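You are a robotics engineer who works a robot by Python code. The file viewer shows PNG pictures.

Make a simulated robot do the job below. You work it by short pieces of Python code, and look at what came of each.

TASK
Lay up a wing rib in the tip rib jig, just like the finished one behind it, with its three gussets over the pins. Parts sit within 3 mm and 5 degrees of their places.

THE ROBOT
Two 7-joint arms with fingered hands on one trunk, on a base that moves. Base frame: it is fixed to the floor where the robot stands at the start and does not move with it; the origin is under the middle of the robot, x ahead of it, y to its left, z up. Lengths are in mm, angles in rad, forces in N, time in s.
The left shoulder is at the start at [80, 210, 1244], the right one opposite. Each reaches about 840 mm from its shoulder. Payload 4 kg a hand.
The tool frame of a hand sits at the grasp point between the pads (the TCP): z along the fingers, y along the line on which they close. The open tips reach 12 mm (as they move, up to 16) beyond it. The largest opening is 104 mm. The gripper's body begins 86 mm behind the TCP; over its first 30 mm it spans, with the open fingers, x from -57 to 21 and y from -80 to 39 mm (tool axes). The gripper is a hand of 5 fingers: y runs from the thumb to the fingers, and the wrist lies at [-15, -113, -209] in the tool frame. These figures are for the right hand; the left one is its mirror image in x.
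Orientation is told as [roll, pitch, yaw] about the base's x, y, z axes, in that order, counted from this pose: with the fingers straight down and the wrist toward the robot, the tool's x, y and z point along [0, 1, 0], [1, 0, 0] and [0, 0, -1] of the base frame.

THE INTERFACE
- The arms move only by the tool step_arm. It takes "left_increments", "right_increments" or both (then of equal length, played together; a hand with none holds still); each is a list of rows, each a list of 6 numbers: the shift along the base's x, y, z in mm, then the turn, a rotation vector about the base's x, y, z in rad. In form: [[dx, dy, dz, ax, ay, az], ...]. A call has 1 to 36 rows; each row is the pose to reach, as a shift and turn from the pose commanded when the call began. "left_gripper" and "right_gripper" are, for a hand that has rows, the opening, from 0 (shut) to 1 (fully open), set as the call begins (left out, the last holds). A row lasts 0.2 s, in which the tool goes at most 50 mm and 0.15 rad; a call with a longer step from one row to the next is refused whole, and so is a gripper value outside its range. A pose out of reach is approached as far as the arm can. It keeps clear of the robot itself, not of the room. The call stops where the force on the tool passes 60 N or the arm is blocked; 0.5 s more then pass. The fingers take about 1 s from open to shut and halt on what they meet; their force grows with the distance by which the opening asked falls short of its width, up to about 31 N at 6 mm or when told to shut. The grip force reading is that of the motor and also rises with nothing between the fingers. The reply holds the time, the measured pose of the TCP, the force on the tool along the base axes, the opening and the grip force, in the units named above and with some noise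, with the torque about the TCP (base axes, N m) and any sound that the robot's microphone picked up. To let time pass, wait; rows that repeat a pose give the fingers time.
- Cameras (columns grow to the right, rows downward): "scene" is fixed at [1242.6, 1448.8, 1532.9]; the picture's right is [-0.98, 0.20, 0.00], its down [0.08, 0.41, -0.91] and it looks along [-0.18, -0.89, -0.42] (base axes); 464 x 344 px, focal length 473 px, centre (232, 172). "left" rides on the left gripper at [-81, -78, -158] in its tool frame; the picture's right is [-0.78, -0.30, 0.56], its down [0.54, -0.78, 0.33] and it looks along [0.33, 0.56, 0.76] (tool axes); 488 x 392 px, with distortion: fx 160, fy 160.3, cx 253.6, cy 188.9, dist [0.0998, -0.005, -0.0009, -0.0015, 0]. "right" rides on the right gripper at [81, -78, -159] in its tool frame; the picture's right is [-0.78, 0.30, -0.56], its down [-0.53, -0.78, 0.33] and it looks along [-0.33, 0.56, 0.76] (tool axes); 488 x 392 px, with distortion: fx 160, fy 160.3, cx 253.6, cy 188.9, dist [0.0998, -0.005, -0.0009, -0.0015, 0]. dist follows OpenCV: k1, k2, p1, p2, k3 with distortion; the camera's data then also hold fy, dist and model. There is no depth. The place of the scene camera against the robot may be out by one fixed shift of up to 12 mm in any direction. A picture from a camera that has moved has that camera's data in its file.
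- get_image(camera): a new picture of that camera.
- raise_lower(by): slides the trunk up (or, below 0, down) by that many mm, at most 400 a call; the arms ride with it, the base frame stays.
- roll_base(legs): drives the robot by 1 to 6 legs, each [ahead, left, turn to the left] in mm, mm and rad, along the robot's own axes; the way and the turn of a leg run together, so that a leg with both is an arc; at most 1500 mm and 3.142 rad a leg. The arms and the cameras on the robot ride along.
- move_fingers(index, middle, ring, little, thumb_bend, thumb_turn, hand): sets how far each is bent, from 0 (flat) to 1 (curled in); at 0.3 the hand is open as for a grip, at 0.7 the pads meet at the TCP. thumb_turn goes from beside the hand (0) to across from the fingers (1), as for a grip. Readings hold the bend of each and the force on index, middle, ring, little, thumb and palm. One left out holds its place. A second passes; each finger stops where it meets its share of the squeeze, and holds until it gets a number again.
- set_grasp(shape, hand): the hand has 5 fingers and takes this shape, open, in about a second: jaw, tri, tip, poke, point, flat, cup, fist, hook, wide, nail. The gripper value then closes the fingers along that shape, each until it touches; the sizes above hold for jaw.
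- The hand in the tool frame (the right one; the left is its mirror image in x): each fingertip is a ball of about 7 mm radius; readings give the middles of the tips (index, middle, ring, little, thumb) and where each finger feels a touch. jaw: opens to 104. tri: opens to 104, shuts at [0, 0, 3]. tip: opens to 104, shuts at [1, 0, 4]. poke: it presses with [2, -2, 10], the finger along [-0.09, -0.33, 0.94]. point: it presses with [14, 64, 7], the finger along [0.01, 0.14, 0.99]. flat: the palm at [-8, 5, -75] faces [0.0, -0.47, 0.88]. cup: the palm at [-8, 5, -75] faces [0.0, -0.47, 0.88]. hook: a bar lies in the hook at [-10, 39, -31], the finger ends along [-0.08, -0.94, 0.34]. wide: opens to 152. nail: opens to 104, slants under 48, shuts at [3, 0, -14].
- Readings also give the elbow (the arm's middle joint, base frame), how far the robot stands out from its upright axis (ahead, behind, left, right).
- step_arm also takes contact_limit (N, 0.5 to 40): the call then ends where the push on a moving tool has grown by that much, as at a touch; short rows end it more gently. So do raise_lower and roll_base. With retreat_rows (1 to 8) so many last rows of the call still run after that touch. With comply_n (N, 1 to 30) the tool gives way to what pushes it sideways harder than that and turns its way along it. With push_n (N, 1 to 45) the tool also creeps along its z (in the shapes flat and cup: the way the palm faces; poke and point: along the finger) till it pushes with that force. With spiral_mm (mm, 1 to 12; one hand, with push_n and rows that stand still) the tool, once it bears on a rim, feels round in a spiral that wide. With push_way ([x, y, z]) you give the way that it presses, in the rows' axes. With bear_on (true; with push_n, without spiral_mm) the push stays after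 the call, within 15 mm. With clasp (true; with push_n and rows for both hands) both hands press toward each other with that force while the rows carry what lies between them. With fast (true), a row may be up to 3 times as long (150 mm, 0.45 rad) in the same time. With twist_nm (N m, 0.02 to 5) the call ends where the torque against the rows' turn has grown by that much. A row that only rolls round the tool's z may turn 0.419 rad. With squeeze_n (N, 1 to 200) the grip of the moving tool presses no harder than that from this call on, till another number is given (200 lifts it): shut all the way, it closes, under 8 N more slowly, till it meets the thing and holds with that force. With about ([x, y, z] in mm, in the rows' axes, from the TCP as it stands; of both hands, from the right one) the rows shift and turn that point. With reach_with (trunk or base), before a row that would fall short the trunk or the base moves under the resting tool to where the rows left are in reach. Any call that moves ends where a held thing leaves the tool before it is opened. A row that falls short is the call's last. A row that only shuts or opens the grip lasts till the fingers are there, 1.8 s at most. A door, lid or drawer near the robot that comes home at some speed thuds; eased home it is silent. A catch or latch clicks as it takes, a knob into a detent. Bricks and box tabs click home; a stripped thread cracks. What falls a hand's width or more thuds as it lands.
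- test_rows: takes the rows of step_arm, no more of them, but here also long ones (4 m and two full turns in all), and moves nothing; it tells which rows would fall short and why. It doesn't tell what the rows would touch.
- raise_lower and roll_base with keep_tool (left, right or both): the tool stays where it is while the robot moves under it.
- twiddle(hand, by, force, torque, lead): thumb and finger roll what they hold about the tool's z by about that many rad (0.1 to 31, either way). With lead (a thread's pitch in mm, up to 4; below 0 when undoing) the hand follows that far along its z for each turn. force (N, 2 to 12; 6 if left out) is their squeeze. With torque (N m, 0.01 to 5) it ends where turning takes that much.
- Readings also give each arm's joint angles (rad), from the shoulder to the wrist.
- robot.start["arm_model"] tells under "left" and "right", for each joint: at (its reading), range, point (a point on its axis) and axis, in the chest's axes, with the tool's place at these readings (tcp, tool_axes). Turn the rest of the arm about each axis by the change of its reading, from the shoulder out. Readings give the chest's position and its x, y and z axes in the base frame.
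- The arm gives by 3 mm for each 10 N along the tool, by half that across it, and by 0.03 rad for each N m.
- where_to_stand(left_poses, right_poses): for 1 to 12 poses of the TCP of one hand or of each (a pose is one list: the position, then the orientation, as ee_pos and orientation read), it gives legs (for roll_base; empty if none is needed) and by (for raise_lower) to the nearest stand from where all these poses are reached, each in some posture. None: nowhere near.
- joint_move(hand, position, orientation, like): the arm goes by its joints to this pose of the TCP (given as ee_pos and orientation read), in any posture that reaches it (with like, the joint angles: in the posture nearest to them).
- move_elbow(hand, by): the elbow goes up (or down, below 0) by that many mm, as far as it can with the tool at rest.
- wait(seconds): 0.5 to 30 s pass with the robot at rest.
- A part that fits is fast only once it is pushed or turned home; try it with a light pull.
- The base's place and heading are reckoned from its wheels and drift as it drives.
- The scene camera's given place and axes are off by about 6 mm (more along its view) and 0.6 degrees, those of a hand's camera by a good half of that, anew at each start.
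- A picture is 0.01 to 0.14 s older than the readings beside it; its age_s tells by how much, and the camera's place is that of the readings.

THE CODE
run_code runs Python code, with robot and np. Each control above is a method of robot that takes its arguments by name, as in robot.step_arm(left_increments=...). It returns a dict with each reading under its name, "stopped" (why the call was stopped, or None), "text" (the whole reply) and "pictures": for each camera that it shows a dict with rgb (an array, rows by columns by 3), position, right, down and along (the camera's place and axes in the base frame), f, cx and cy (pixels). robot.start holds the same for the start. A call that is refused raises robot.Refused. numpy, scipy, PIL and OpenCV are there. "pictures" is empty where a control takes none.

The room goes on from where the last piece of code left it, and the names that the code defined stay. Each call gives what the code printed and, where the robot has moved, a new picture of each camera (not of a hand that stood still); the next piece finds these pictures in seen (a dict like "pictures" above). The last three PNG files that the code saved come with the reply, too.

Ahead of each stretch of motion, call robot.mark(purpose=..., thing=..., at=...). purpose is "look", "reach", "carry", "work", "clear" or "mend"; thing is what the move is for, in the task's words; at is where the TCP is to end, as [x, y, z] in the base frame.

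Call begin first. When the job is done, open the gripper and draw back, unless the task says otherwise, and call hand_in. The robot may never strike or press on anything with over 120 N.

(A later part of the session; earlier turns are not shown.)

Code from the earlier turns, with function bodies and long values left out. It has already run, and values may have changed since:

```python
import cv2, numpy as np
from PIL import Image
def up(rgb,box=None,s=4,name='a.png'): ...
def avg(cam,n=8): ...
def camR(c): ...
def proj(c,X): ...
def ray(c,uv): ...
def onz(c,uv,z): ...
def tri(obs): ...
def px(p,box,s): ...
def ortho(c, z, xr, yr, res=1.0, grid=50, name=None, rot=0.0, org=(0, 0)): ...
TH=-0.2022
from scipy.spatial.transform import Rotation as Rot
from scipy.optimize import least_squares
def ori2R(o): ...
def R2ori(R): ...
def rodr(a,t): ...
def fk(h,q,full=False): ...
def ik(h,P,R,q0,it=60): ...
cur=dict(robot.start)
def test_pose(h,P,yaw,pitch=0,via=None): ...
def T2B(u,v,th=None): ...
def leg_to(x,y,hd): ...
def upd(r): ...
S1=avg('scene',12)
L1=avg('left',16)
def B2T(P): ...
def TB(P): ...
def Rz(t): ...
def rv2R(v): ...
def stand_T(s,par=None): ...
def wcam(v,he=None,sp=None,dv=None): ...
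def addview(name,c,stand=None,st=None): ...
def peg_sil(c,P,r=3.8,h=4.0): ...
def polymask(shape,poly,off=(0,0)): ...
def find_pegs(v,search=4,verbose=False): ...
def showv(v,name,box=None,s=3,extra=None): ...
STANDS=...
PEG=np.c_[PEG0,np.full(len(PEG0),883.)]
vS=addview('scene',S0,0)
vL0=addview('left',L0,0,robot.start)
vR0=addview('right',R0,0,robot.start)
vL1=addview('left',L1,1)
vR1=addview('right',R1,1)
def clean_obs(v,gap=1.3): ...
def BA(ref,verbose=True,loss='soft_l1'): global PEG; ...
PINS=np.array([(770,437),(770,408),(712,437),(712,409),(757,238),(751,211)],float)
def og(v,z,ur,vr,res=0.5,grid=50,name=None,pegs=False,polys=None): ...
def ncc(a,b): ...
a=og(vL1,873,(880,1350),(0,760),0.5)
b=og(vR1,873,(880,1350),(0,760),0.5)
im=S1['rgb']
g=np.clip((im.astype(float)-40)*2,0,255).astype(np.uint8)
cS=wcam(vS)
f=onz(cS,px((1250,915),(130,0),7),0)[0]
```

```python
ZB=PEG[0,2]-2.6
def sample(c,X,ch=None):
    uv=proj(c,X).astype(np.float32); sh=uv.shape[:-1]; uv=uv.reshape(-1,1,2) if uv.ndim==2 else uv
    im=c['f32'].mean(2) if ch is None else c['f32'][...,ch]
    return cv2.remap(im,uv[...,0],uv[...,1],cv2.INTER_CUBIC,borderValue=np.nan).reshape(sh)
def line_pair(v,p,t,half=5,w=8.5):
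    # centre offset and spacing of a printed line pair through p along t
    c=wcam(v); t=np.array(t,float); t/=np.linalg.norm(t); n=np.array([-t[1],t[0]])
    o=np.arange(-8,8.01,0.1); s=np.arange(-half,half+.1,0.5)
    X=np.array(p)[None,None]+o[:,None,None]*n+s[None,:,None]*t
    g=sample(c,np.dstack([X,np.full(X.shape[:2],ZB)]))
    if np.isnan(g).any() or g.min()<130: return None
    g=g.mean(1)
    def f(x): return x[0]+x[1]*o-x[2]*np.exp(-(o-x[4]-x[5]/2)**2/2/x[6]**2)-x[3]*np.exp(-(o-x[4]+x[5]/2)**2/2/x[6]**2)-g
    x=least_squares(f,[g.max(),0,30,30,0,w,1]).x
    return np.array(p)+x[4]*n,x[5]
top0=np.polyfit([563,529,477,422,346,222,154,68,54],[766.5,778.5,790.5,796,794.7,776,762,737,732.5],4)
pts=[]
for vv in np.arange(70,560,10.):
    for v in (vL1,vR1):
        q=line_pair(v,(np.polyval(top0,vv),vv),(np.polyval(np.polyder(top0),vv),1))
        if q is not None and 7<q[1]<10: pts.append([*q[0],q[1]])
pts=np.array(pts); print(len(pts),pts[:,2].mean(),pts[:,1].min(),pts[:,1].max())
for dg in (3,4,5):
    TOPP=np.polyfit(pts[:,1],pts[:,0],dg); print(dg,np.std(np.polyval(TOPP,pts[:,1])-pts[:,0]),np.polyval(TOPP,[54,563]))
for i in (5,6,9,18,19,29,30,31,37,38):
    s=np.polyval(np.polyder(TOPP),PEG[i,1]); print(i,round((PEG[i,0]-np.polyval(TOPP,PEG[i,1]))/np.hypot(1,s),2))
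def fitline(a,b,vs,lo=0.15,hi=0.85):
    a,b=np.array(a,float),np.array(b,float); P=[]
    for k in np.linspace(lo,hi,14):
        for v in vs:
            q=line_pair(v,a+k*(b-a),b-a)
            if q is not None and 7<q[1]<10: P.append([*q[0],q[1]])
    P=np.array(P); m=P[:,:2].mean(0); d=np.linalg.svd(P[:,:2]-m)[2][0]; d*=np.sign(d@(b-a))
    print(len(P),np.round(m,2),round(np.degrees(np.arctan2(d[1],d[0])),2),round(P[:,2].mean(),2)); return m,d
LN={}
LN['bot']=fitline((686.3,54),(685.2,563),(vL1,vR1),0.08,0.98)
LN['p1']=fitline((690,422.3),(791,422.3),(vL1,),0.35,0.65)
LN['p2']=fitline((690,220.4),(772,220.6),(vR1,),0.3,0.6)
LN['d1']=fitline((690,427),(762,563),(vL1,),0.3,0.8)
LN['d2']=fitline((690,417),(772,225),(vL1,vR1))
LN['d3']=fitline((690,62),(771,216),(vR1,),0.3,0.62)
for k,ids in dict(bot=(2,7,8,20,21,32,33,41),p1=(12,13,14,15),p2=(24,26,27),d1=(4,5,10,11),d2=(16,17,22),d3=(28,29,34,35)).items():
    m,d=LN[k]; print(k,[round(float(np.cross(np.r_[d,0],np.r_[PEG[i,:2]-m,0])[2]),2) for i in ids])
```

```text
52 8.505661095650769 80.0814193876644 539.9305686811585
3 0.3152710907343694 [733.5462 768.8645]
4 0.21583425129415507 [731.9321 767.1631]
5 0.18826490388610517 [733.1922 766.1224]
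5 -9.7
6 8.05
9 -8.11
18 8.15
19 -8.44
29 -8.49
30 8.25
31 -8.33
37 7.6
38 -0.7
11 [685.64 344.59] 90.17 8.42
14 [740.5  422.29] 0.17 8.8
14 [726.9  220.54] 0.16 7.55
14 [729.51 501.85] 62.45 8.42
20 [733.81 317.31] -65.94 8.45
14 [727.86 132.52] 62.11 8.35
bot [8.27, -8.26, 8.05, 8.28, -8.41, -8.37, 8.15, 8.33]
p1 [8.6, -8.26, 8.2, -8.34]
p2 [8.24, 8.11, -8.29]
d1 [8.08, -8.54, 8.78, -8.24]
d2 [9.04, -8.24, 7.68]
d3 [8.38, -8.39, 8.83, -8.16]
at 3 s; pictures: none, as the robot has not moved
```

```python
lib3=r'''
from scipy.special import owens_t
def cover(poly,pix,sg):
    a=poly[None]-pix[:,None]; b=np.roll(a,-1,1); e=np.roll(poly,-1,0)-poly; Ln=np.maximum(np.linalg.norm(e,axis=1),1e-9); t=e/Ln[:,None]
    h=(a[...,0]*t[:,1]-a[...,1]*t[:,0])/sg; ta=(a*t).sum(-1)/sg; tb=ta+Ln/sg
    s=np.where(h>=0,1.,-1.); ah=np.maximum(np.abs(h),1e-6)
    P=(np.arctan(tb/ah)-np.arctan(ta/ah))/(2*np.pi)
    m=(ah<4)&(ta<4)&(tb>-4)
    P[m]-=owens_t(ah[m],tb[m]/ah[m])-owens_t(ah[m],ta[m]/ah[m])
    return np.abs((s*P).sum(1))
def subdiv(pts,step=25):
    out=[pts[0]]
    for a,b in zip(pts[:-1],pts[1:]):
        n=max(1,int(np.ceil(np.linalg.norm(b-a)/step)))
        out+=[a+(b-a)*k/n for k in range(1,n+1)]
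    return np.array(out)
def mkfaces(poly,corners=None,step=25):
    poly=np.array(poly,float); n=len(poly); corners=list(range(n)) if corners is None else corners
    F=[]
    for i,j in zip(corners,corners[1:]+[corners[0]+n]): F.append(subdiv(poly[[k%n for k in range(i,j+1)]],step))
    return F   # ccw polygon
def outline(F): return np.vstack([f[:-1] for f in F])
def poseM(p):  # u,v,ztop,yaw,(roll about x, pitch about y)
    R=Rz(p[3])
    if len(p)>4: R=R@rv2R([p[4],p[5],0])
    return R,np.array(p[:3],float)
def to3(xy,z,R,t): return np.c_[xy,np.full(len(xy),z)]@R.T+t
def face_polys(c,F,h,R,t):
    out=[proj(c,to3(outline(F),0,R,t))]; cl=R.T@(c['position']-t)
    for f in F:
        e=np.diff(f,axis=0); vis=((cl[:2]-f[:-1])*np.c_[e[:,1],-e[:,0]]).sum(1)>0
        if not vis.any(): out.append(None); continue
        i=np.nonzero(vis)[0]; g=f[i[0]:i[-1]+2]
        out.append(proj(c,np.vstack([to3(g,0,R,t),to3(g[::-1],-h,R,t)])))
    return out
def handmask(c):
    im=cv2.GaussianBlur(c['f32'],(0,0),0.7); r,b=im[...,0],im[...,2]
    m=((r-b)<0.10*r+4)&(im.mean(2)<150)
    m=cv2.morphologyEx(m.astype(np.uint8),cv2.MORPH_OPEN,np.ones((3,3),np.uint8))
    return cv2.dilate(m,cv2.getStructuringElement(cv2.MORPH_ELLIPSE,(7,7)))>0
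def partmask(c,F,h,p):
    m=np.zeros(c['rgb'].shape[:2],np.uint8)
    for q in face_polys(c,F,h,*poseM(p)):
        if q is not None and np.abs(q).max()<5000: m|=polymask(m.shape,q)
    return m
def hats(s,step):
    lo,hi=s.min(),s.max()+1e-6; n=max(1,int(round((hi-lo)/step))); k=np.linspace(lo,hi,n+1)
    return np.maximum(0,1-np.abs(s[:,None]-k)/(k[1]-k[0]))
def fit_part(views,model,x0,free,pri=None,sg=0.75,margin=4,masks=None,rounds=2,name=None,zoom=6,pegs=False,verbose=True,bgstep=30,holes=None):
    # model(x,k)->(F,h,pose) for view k ; free: dict index->finite step ; pri: dict index->(mean,sd)
    x=np.array(x0,float); idx=list(free); cs=[wcam(v) if 'cam' in v else v for v in views]
    for rd in range(rounds):
        D=[]
        for k,c in enumerate(cs):
            F,h,p=model(x,k); m=partmask(c,F,h,p); mg=margin if rd==0 else min(margin,3)
            m=cv2.dilate(m,cv2.getStructuringElement(cv2.MORPH_ELLIPSE,(2*mg+1,2*mg+1)))>0
            m&=~handmask(c); m[:2]=0; m[-2:]=0; m[:,:2]=0; m[:,-2:]=0
            if masks is not None and masks[k] is not None: m&=~(masks[k]>0)
            if pegs:
                pm=np.zeros(m.shape,np.uint8)
                for q in [peg_sil(c,P,3.6,2.8) for P in PEG]+[peg_sil(c,[P[0],P[1],ZB+13],1.5,13) for P in PINS]:
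                    if np.abs(q).max()<3000: pm|=polymask(m.shape,q)
                inner=cv2.erode(partmask(c,F,h,p),np.ones((3,3),np.uint8))>0
                m&=~((cv2.dilate(pm,np.ones((3,3),np.uint8))>0)&~inner)
            yy,xx=np.nonzero(m); pix=np.c_[xx,yy].astype(float); R,t=poseM(p)
            loc=(onz(c,pix,t[2]-h/2)-t)@R; o=outline(F)
            dd=np.linalg.svd(pix-pix.mean(0),full_matrices=False)[2]; s=(pix-pix.mean(0))@dd[0]
            mid=np.polyval(np.polyfit(o[:,0],o[:,1],4),np.clip(loc[:,0],o[:,0].min(),o[:,0].max())) if len(o)>60 and np.ptp(o[:,0])>300 else 0
            sd=np.clip((loc[:,1]-mid)/8,-.5,.5)+.5
            Hb=hats(s,bgstep); Bg=np.c_[Hb*sd[:,None],Hb*(1-sd[:,None])]
            sh=cover(proj(c,to3(o,-h,R,t)),pix,2.5)
            D.append(dict(c=c,pix=pix,I=c['f32'][yy,xx],Bg=np.c_[Bg,sh*sd,sh*(1-sd)],Ht=hats(s,70),w=np.ones(len(pix))))
        def res(x,sg,keep=False):
            out=[]
            for k,d in enumerate(D):
                F,h,p=model(x,k); Q=face_polys(d['c'],F,h,*poseM(p))
                cv=[cover(q,d['pix'],sg) if q is not None else np.zeros(len(d['pix'])) for q in Q]
                ex=[]
                if holes is not None:
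                    for q in holes(x,k):
                        e=cover(proj(d['c'],to3(q,-h/2,*poseM(p))),d['pix'],sg); cv[0]=cv[0]-e; ex.append(e)
                tot=sum(cv)+sum(ex)
                A=np.c_[d['Bg']*(1-tot)[:,None],d['Ht']*cv[0][:,None]]
                sides=sum(cv[1:]); A=np.c_[A,d['Ht']*sides[:,None]]; n0=A.shape[1]
                A=np.c_[A,np.array(cv[1:]+ex).T]
                reg=np.r_[np.full(n0,1e-3),np.full(len(cv)-1,0.3),np.full(len(ex),1e-3)]
                Aw=A*d['w'][:,None]; co=np.linalg.solve(Aw.T@A+np.diag(reg),Aw.T@d['I'])
                e=A@co-d['I']
                if keep: d['e']=e
                out.append((e*np.sqrt(d['w'])[:,None]).ravel()/12.)
            for i,(m_,s_) in (pri or {}).items(): out.append([(x[i]-m_)/s_])
            return np.concatenate(out)
        for it in range(9):
            s_=sg*(1.8 if rd==0 and it<3 else 1)
            r0=res(x,s_); J=np.array([(res(x+np.eye(len(x))[i]*free[i],s_)-r0)/free[i] for i in idx]).T
            dx=np.linalg.solve(J.T@J+1e-9*np.eye(len(idx)),-J.T@r0); best=None
            for st in (1,1.6,0.4):
                xn=x.copy(); xn[idx]+=st*dx; cst=(res(xn,s_)**2).sum()
                if best is None or cst<best[0]: best=(cst,xn)
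            if best[0]<(r0**2).sum(): x=best[1]
            res(x,s_,True)
            for d in D: d['w']=1/(1+(d['e']**2).mean(1)/14**2)
            if it>=3 and np.abs(dx/np.array([free[i] for i in idx])).max()<0.5: break
    cov=np.linalg.inv(J.T@J+1e-9*np.eye(len(idx))); rms=[float(np.sqrt((d['e']**2).mean())) for d in D]
    if verbose: print('fit',np.round(x,4).tolist(),'sd',np.round(np.sqrt(np.diag(cov)),4).tolist(),'rms',np.round(rms,2))
    if name:
        ims=[]
        for k,d in enumerate(D):
            F,h,p=model(x,k); lo=np.maximum(d['pix'].min(0).astype(int)-8,0); hi=d['pix'].max(0).astype(int)+8
            z=min(zoom,1400/(hi-lo).max())
            im=cv2.resize(d['c']['rgb'][lo[1]:hi[1],lo[0]:hi[0]],None,fx=z,fy=z,interpolation=cv2.INTER_CUBIC).copy()
            Q=face_polys(d['c'],F,h,*poseM(p))
            if holes is not None: Q+=[proj(d['c'],to3(q,0,*poseM(p))) for q in holes(x,k)]
            for q in Q:
                if q is not None: cv2.polylines(im,[np.round(((q-lo+.5)*z-.5)*16).astype(np.int32)],True,(0,255,0),1,cv2.LINE_AA,4)
            ims.append(im)
        tile(ims,name)
    fit_part.rms=rms; fit_part.cost=best[0]
    return x
def tile(ims,name,W=1600):
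    rows=[[]]; w=0
    for im in ims:
        if w+im.shape[1]>W and rows[-1]: rows.append([]); w=0
        rows[-1].append(im); w+=im.shape[1]
    Wt=max(sum(i.shape[1] for i in r) for r in rows); out=[]
    for r in rows:
        Hh=max(i.shape[0] for i in r); o=np.zeros((Hh,Wt,3),np.uint8); x=0
        for i in r: o[:i.shape[0],x:x+i.shape[1]]=i; x+=i.shape[1]
        out.append(o)
    Image.fromarray(np.vstack(out)).save(name)
def stickF(L,w=8,s0=0,s1=0,step=30):
    # s0,s1: end slant dx/dy at the -x and +x ends
    n=max(1,int(round(L/step/4)))*4 if L>300 else 2
    P=np.array([(-L/2-s0*w/2,-w/2),(L/2-s1*w/2,-w/2),(L/2+s1*w/2,w/2),(-L/2+s0*w/2,w/2)])
    return [np.linspace(P[i],P[(i+1)%4],(n if i%2==0 else 1)+1) for i in range(4)]
'''
exec(lib3)
import time; t0=time.time()
m=lambda x,k:(stickF(x[4],x[5],x[7],x[8]),x[6],x[:4])
st={0:.05,1:.05,2:.05,3:.0005,4:.05,5:.05,6:.05,7:.02,8:.02}
xp2=fit_part([vL1,vR1,vL0,vR0,vS],m,[1048,251,873,np.radians(-66),81,8,10,0,0],st,name='a.png',zoom=10)
xb=fit_part([vL1,vR1,vR0],m,[1280,190,873,np.radians(90.4),508,8,10,0,0],{i:st[i] for i in range(7)},name='b.png')
print(time.time()-t0)
```

```text
fit [1046.7887, 251.7062, 874.5566, -1.1411, 81.4002, 6.9259, 11.3695, -0.0511, 0.1425] sd [0.078, 0.0989, 0.0641, 0.0013, 0.2141, 0.1718, 0.2938, 0.0892, 0.0972] rms [4.73 6.92 4.44 6.21 5.86]
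fit [1280.8314, 188.7614, 872.572, 1.5773, 511.6461, 2.5205, 12.4931, 0.0, 0.0] sd [0.5029, 0.2607, 0.3138, 0.0003, 0.6081, 0.8552, 0.3952] rms [5.14 6.58 6.7 ]
21.642086029052734
at 3 s; pictures: a.png, b.png
```

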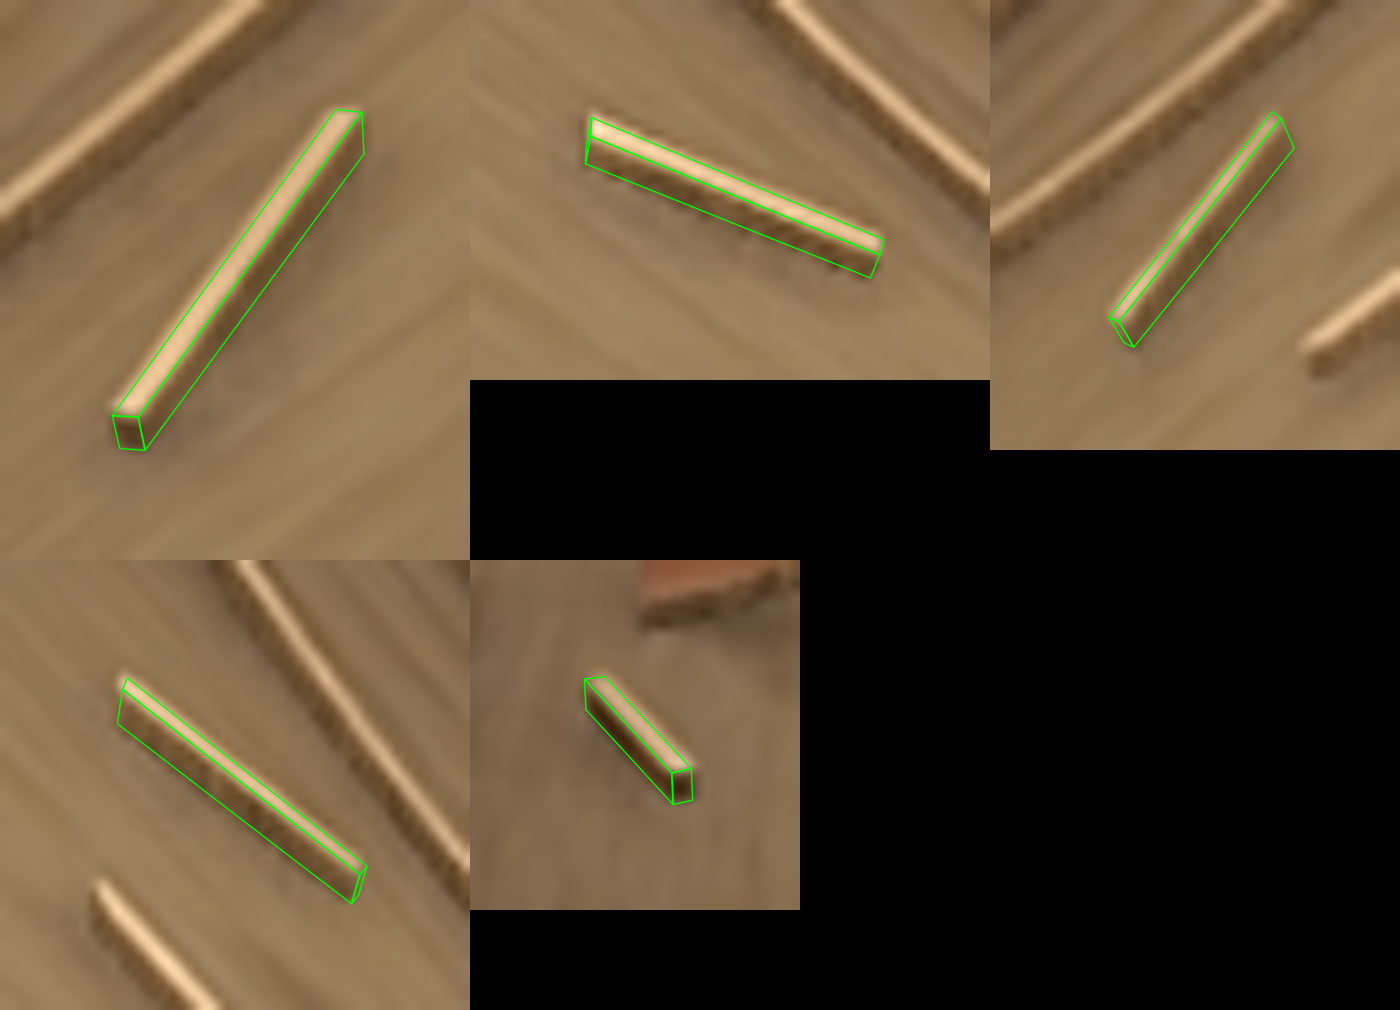

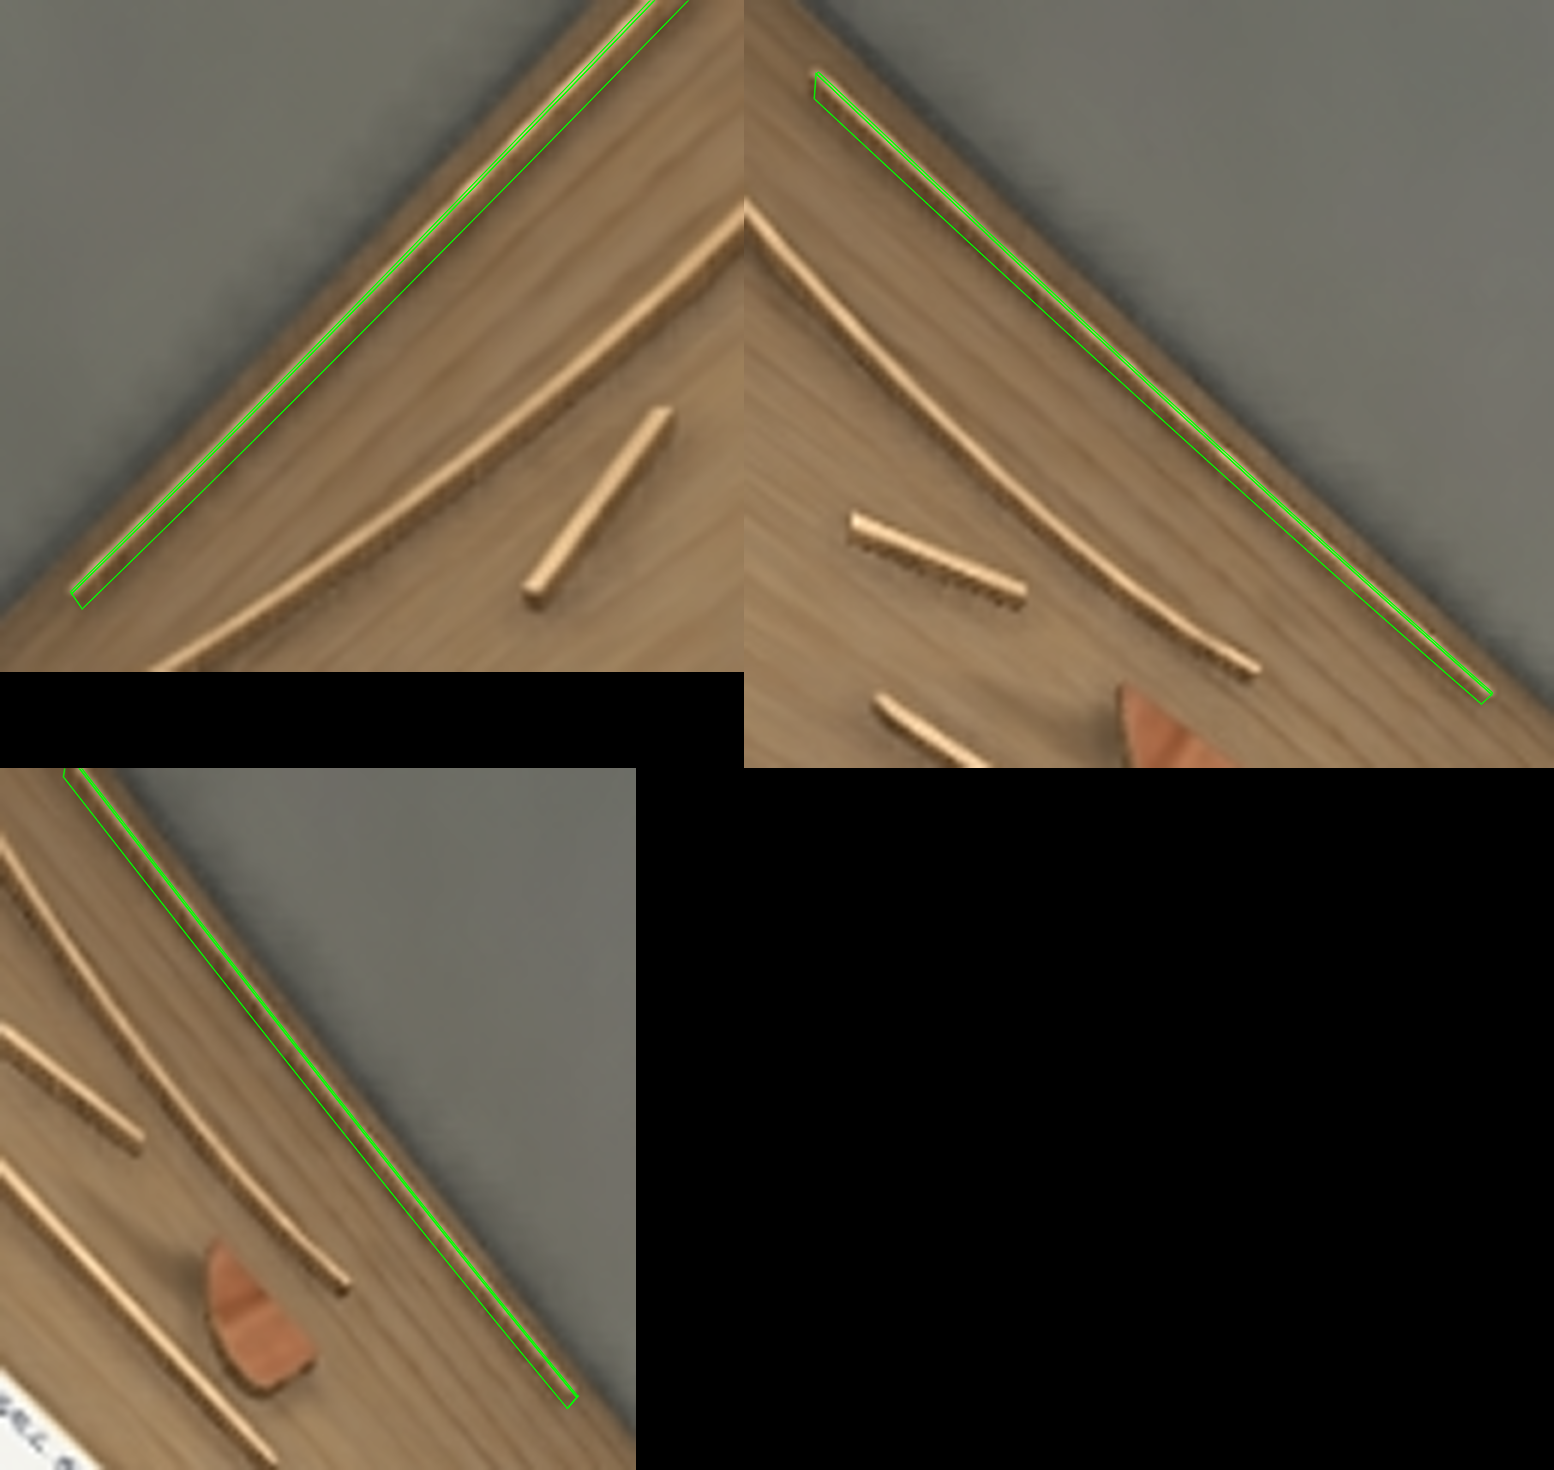

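```python
lib4=r'''
from scipy.interpolate import CubicSpline, PchipInterpolator
YAW={'left':0.,'right':0.}   # unwrapped world yaw of each hand
def W2B(P):
    R,t=stand_T(len(STANDS)-1); return R.T@(np.asarray(P,float)-t)
def hand_w(h,st=None):
    st=cur if st is None else st
    R,t=stand_T(len(STANDS)-1); return R@np.array(st[h+'_ee_pos'])+t, R@ori2R(st[h+'_orientation'])
def hand_pose(h):
    P,R=hand_w(h); o=R2ori(R); y=o[2]+2*np.pi*np.round((YAW[h]-o[2])/(2*np.pi)); YAW[h]=y
    return np.r_[P,o[0],o[1],y]
def path_rows(h,wps,speed=180,wspeed=0.6,n=None,hold=0):
    # wps: list of world poses [u,v,z,roll,pitch,yaw]; smooth path from the measured pose
    p0=hand_pose(h); W=np.vstack([p0]+[np.array(w,float) for w in wps])
    d=np.maximum(np.maximum(np.linalg.norm(np.diff(W[:,:3],axis=0),axis=1)/speed,np.linalg.norm(np.diff(W[:,3:],axis=0),axis=1)/wspeed),1e-4)
    d=d**0.75*d.sum()/(d**0.75).sum(); T=np.r_[0,np.cumsum(d)]; f=PchipInterpolator(T,W)
    Rs,_=stand_T(len(STANDS)-1); R0=ori2R(p0[3:])
    N=n or max(2,int(np.ceil(T[-1]/0.2*1.25)))
    while True:
        k=np.arange(1,N+1)/N; a=0.25; s=np.where(k<a,k*k/(2*a),np.where(k>1-a,1-a-(1-k)**2/(2*a),k-a/2))/(1-a)
        Q=f(s*T[-1]); rows=[]; prev=np.zeros(3)
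        for q in Q:
            rv=Rot.from_matrix(Rs.T@ori2R(q[3:])@R0.T@Rs).as_rotvec(); nr=np.linalg.norm(rv)
            if nr>1e-6:
                alt=rv*(1-2*np.pi/nr)
                if np.linalg.norm(alt-prev)<np.linalg.norm(rv-prev): rv=alt
            prev=rv; rows.append(np.r_[Rs.T@(q[:3]-p0[:3]),rv])
        rows=np.array(rows); dd=np.diff(np.vstack([np.zeros(6),rows]),axis=0)
        if np.linalg.norm(dd[:,:3],axis=1).max()<=49 and np.linalg.norm(dd[:,3:],axis=1).max()<=0.147: break
        N+=1
    rows=np.vstack([rows]+[rows[-1:]]*hold)
    return np.round(rows,5).tolist(),W[-1]
def report(r,h):
    p=hand_pose(h); Rs,_=stand_T(len(STANDS)-1)
    print(h,'t',r.get('time_s'),'stop',r['stopped'],'pose',np.round(p[:3],1),np.round(np.degrees(p[3:]),2),'F',r[h+'_wrist_force'],'open',r[h+'_opening'],'grip',r[h+'_grasp_force'],'ff',r[h+'_finger forces'],'elbow',np.round(Rs@np.array(r[h+'_elbow'])),'chest z',r['chest position'][2])
    print('   tips',r[h+'_fingertips'],'q',r[h+'_joint angles'])
    known=('time_s','left_','right_','trunk travel','robot x','stands out','chest ')
    for l in r['text'].split('\n'):
        if l.strip() and not l.startswith(known): print('   >>',l)
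def go(h,wps,grip=None,test=True,speed=180,wspeed=0.6,n=None,hold=0,**kw):
    rows,end=path_rows(h,wps,speed,wspeed,n,hold)
    assert len(rows)<=36,len(rows)
    if test:
        t=robot.test_rows(**{h+'_increments':rows})['text']
        if not t.startswith('every'): print('NOT MOVED:',t); return None
    a={h+'_increments':rows}
    if grip is not None: a[h+'_gripper']=float(grip)
    r=upd(robot.step_arm(**a,**kw)); 
    if not r['stopped']: YAW[h]=end[5]
    report(r,h); return r
def mark(purpose,thing,P): robot.mark(purpose=purpose,thing=thing,at=[float(round(a,1)) for a in W2B(P[:3])])
def drive(u,v,hd=0.):
    b=W2B([u,v,0]); r=upd(robot.roll_base(legs=[leg_to(b[0],b[1],TH+hd-STANDS[-1]['par'][2])]))
    R,t=stand_T(len(STANDS)-1); odo=cur['robot x, y, heading']; c=np.array([odo[0],odo[1],0.])
    STANDS.append(dict(odo=odo,par=np.r_[(R@c+t-Rz(-TH)@c)[:2],STANDS[-1]['par'][2]]))
    print('drive',r['stopped'],'at',np.round(R@c+t,1),odo[2]-TH); return r
def look(h,n=10):
    v=addview(h,avg(h,n)); return v
'''
exec(lib4)
mark('reach','bottom cap strip',[1055,215,1154])
r=drive(560,500)
r=upd(robot.set_grasp(shape='tri',hand='right')); report(r,'right'); report(r,'left')
vR2=look('right'); vL2=look('left')
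og(vR2,875,(900,1360),(-120,640),0.5,name='a.png')
og(vL2,875,(1000,1360),(400,900),0.35,name='b.png');
```

```text
drive None at [572.  496.3   0. ] -0.008800000000000002
right t 7.1 stop None pose [1067.   205.2 1154.5] [ 0.17  0.23 -0.28] F [0.0, 0.1, -0.7] open 102.3 grip 0.0 ff [0.0, 0.0, 0.1, 0.0, 0.1, 0.0] elbow [ 841.   92. 1105.] chest z 1243.4
   tips [[9.5, 58.1, 2.8], [-9.0, 59.2, 4.0], [-26.3, -6.6, -50.1], [-37.2, -8.3, -56.2], [-0.1, -59.0, 1.2]] q [0.75, 1.141, -0.543, 1.829, 0.777, -2.016, 0.328]
left t 7.1 stop None pose [1100.9  675.8 1090.2] [ 0.17  0.17 -0.22] F [0.0, -0.8, 0.2] open 103.7 grip 0.1 ff [0.1, 0.0, 0.0, 0.0, 0.0, 0.1] elbow [ 860.  701. 1023.] chest z 1243.4
   tips [[-5.9, 57.4, 2.8], [10.6, 58.6, 3.9], [27.5, 59.8, -0.5], [43.6, 56.7, -19.0], [0.3, -58.6, 1.8]] q [-0.007, 0.827, -0.026, 1.827, 0.0, -2.007, 0.03]
at 7 s; pictures: scene, right, left, a.png, b.png
```

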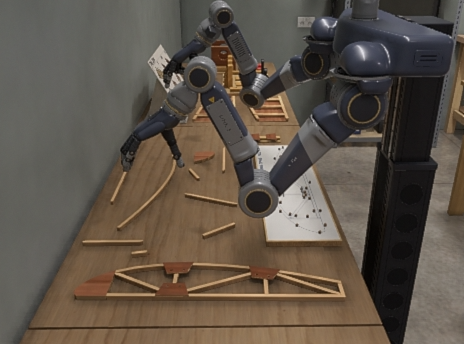

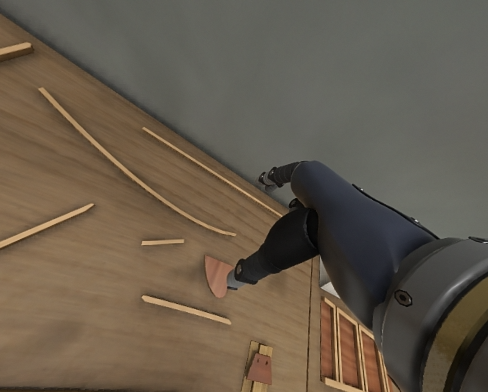

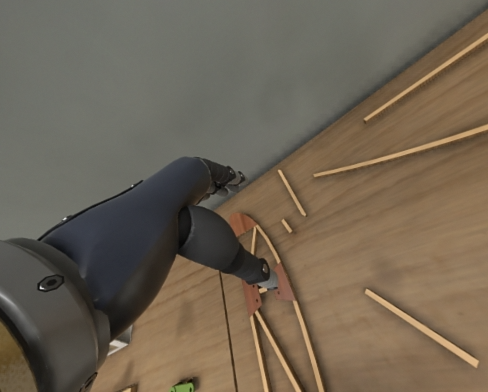

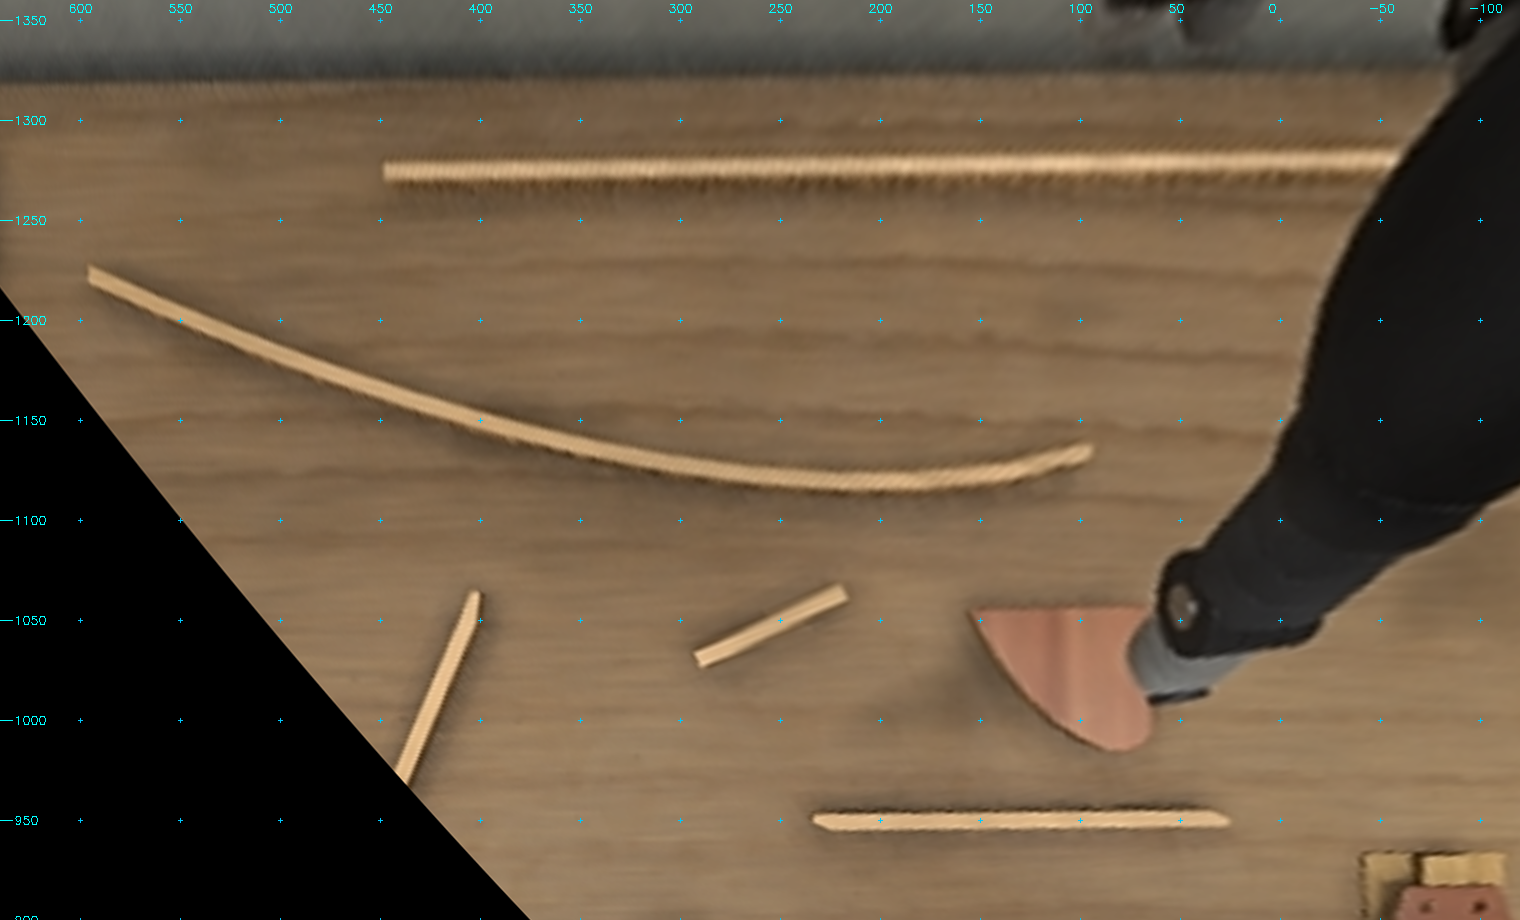

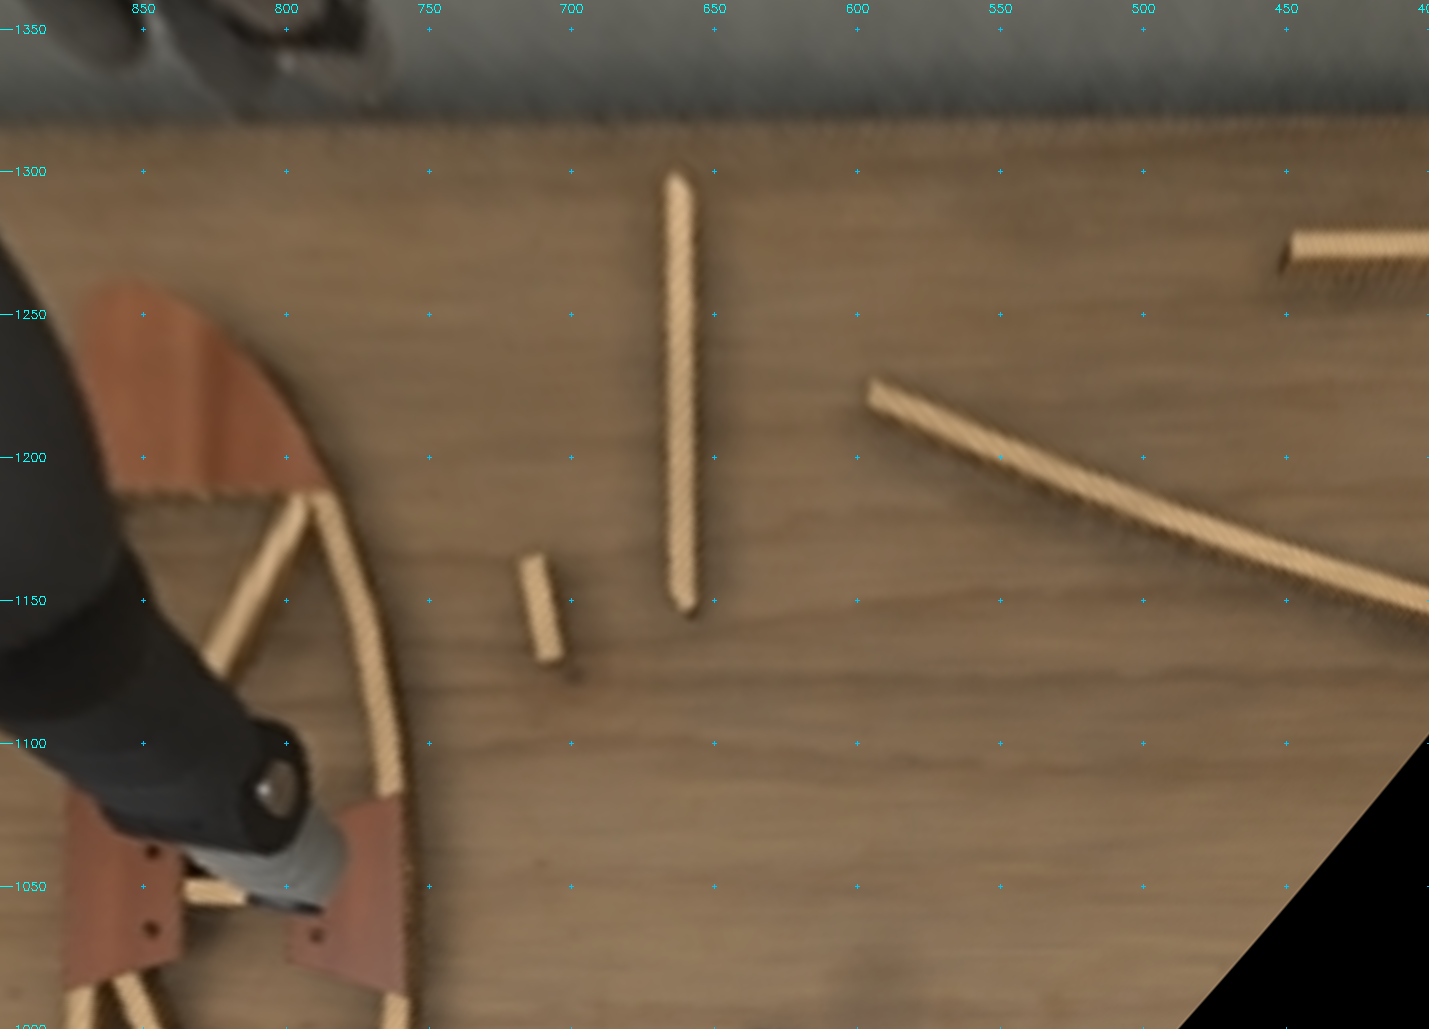

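```python
mark('reach','bottom cap strip',[1277,192,874])
r=go('right',[[1235,195,1000,0,0,0.008],[1268,192,920,0,0,0.012]],grip=0.2,speed=200)
vR3=look('right'); S3=avg('scene',8)
up(S3['rgb'],(90,90,230,230),8,'a.png')
up(vR3['cam']['rgb'],(150,120,350,300),6,'b.png');
```

```text
right t 10.3 stop None pose [1271.1  193.5  920.7] [-0.29 -0.11  0.87] F [0.1, -0.5, -0.1] open 20.1 grip 0.1 ff [0.0, 0.0, 0.0, 0.0, 0.1, 0.0] elbow [ 858.  148. 1075.] chest z 1244.3
   tips [[10.3, 18.0, 4.1], [-9.2, 17.3, 3.6], [-25.3, -6.8, -54.7], [-36.7, -7.8, -60.4], [-0.5, -19.0, 2.9]] q [0.522, 1.019, -0.792, 0.89, 0.616, -1.058, 0.059]
   >> right joints allow a turn about the tool's z of: [1.396, -0.873]
at 10 s; pictures: scene, right, a.png, b.png
```

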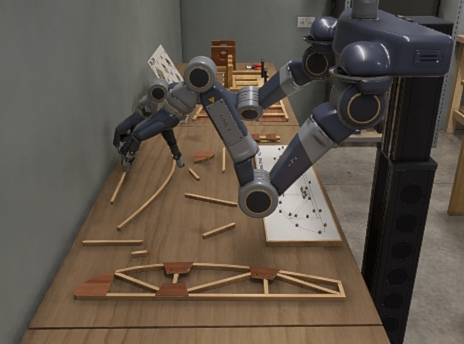

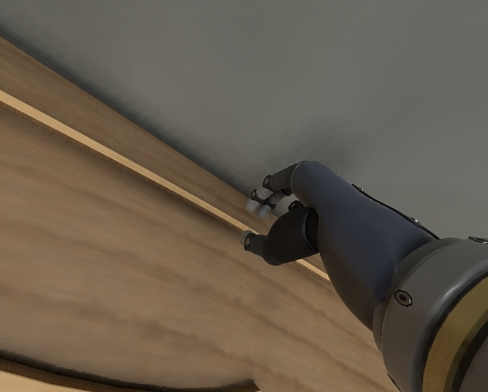

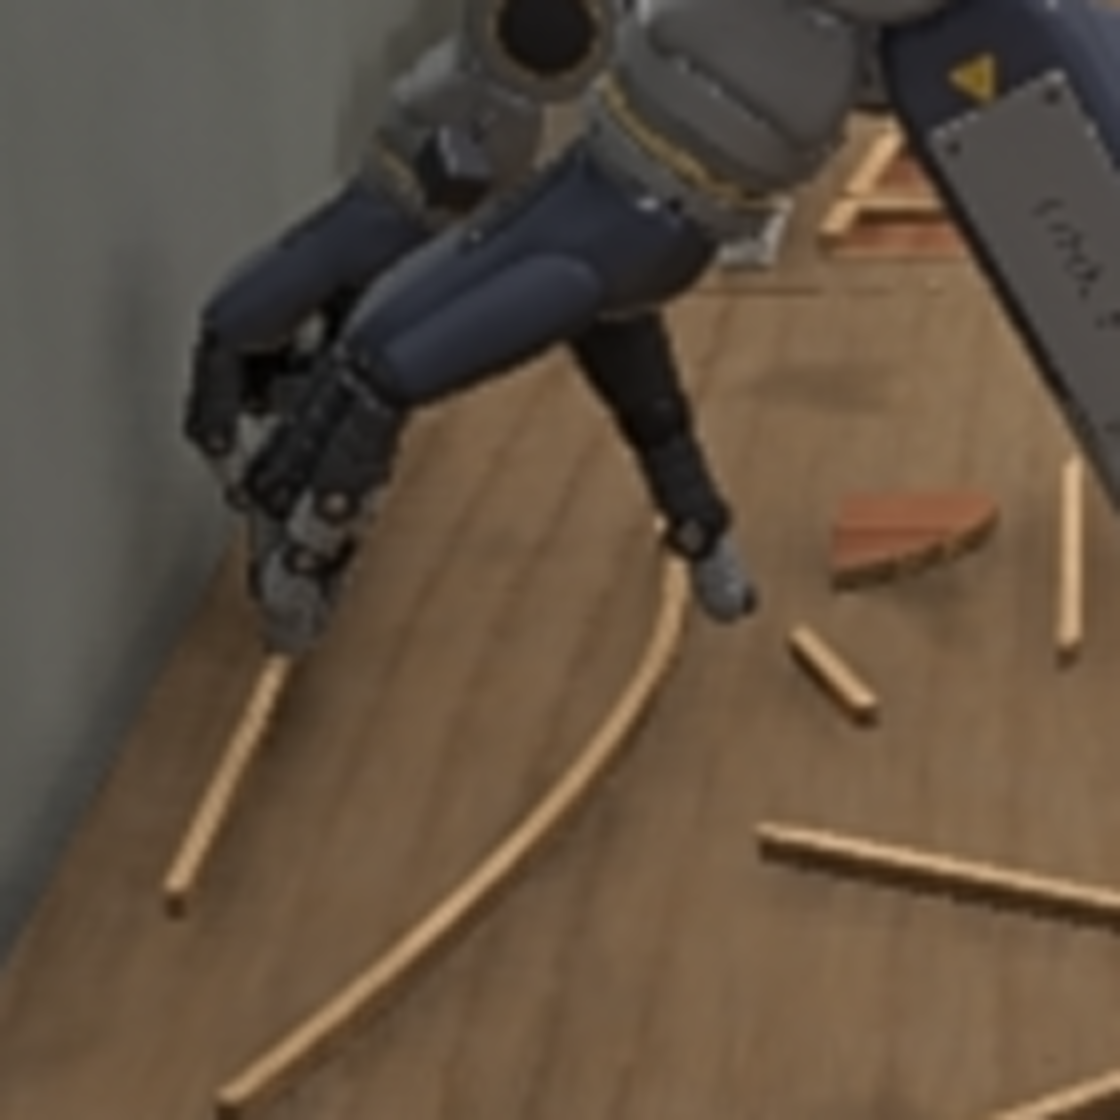

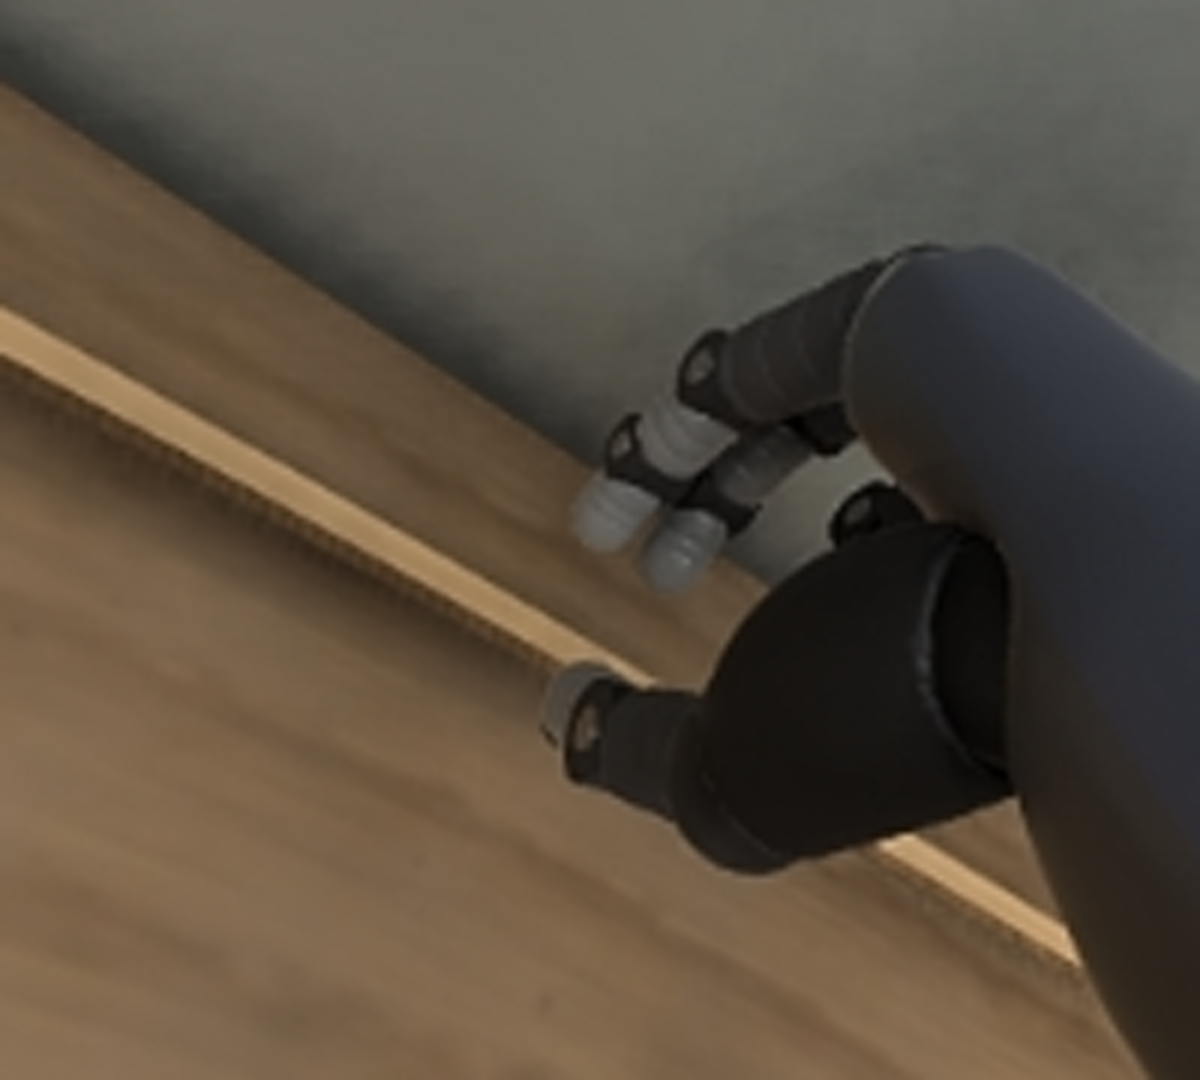

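```python
def tool_w(v):
    R,t=stand_T(v['stand']); Rd=rv2R(v['dv'][:3]); return R@(v['tcp']+v['dv'][3:])+t, R@Rd@ori2R(v['ori'])
def show_tips(v,name,box=(220,170,310,260),s=12):
    c=wcam(v); P,R=tool_w(v); x0,y0,x1,y1=box
    im=cv2.resize(c['rgb'][y0:y1,x0:x1],None,fx=s,fy=s,interpolation=cv2.INTER_CUBIC).copy()
    for t in v['tips']:
        X=P+R@t; uv=proj(c,X); rr=7*c['f']/np.linalg.norm(X-c['position'])
        cv2.circle(im,tuple(np.round((uv-[x0,y0]+.5)*s-.5).astype(int).tolist()),int(rr*s),(0,255,0),1,cv2.LINE_AA)
    Image.fromarray(im).save(name)
show_tips(vR3,'b.png')
ZT=875.0; HS=12.
m=lambda x,k:(stickF(x[4],x[5],x[7],x[8]),x[6],x[:4])
for sg in (0.5,0.6,0.7):
    xp=fit_part([vR2],m,[1047.5,255,ZT,xp2[3],81.4,8,12,0,0],{i:st[i] for i in (0,1,3,4,5,7,8)},sg=sg)
xb2=fit_part([vR2,vL2],m,[1277.5,194,ZT,np.radians(90.6),508,8,12,0,0],{i:st[i] for i in (0,1,3)},sg=0.6)
xb3=fit_part([vR3],m,xb2,{i:st[i] for i in (0,3,5,6)},name='a.png',sg=0.6)
xb4=fit_part([vR2,vR3],m,xb2,{i:st[i] for i in (0,1,2,3)},sg=0.6)
```

```text
fit [1047.8778, 254.8724, 875.0, -1.1202, 80.5789, 7.0057, 12.0, 0.0004, -0.2654] sd [0.0735, 0.1238, 0.0017, 0.2742, 0.0822, 0.051, 0.1077] rms [6.52]
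fit [1047.9551, 254.8937, 875.0, -1.1175, 80.6008, 7.0257, 12.0, -0.0131, -0.2479] sd [0.0845, 0.1333, 0.0019, 0.2963, 0.0946, 0.0567, 0.1147] rms [7.36]
fit [1046.7227, 254.9359, 875.0, -1.1217, 81.5105, 9.1397, 12.0, 0.0525, -0.1131] sd [0.0817, 0.1311, 0.0016, 0.2909, 0.1203, 0.0539, 0.1234] rms [8.33]
fit [1277.4827, 194.1733, 875.0, 1.5825, 508.0, 8.0, 12.0, 0.0, 0.0] sd [0.0359, 0.1074, 0.0002] rms [5.84 1.97]
fit [1277.6676, 194.1733, 875.0, 1.5813, 508.0, 8.219, 0.6499, 0.0, 0.0] sd [0.0474, 0.0001, 0.081, 0.5073] rms [20.55]
fit [1278.5245, 199.4657, 873.2882, 1.582, 508.0, 8.0, 12.0, 0.0, 0.0] sd [0.0513, 0.2072, 0.1133, 0.0001] rms [ 7.02 19.16]
at 10 s; pictures: b.png, a.png
```

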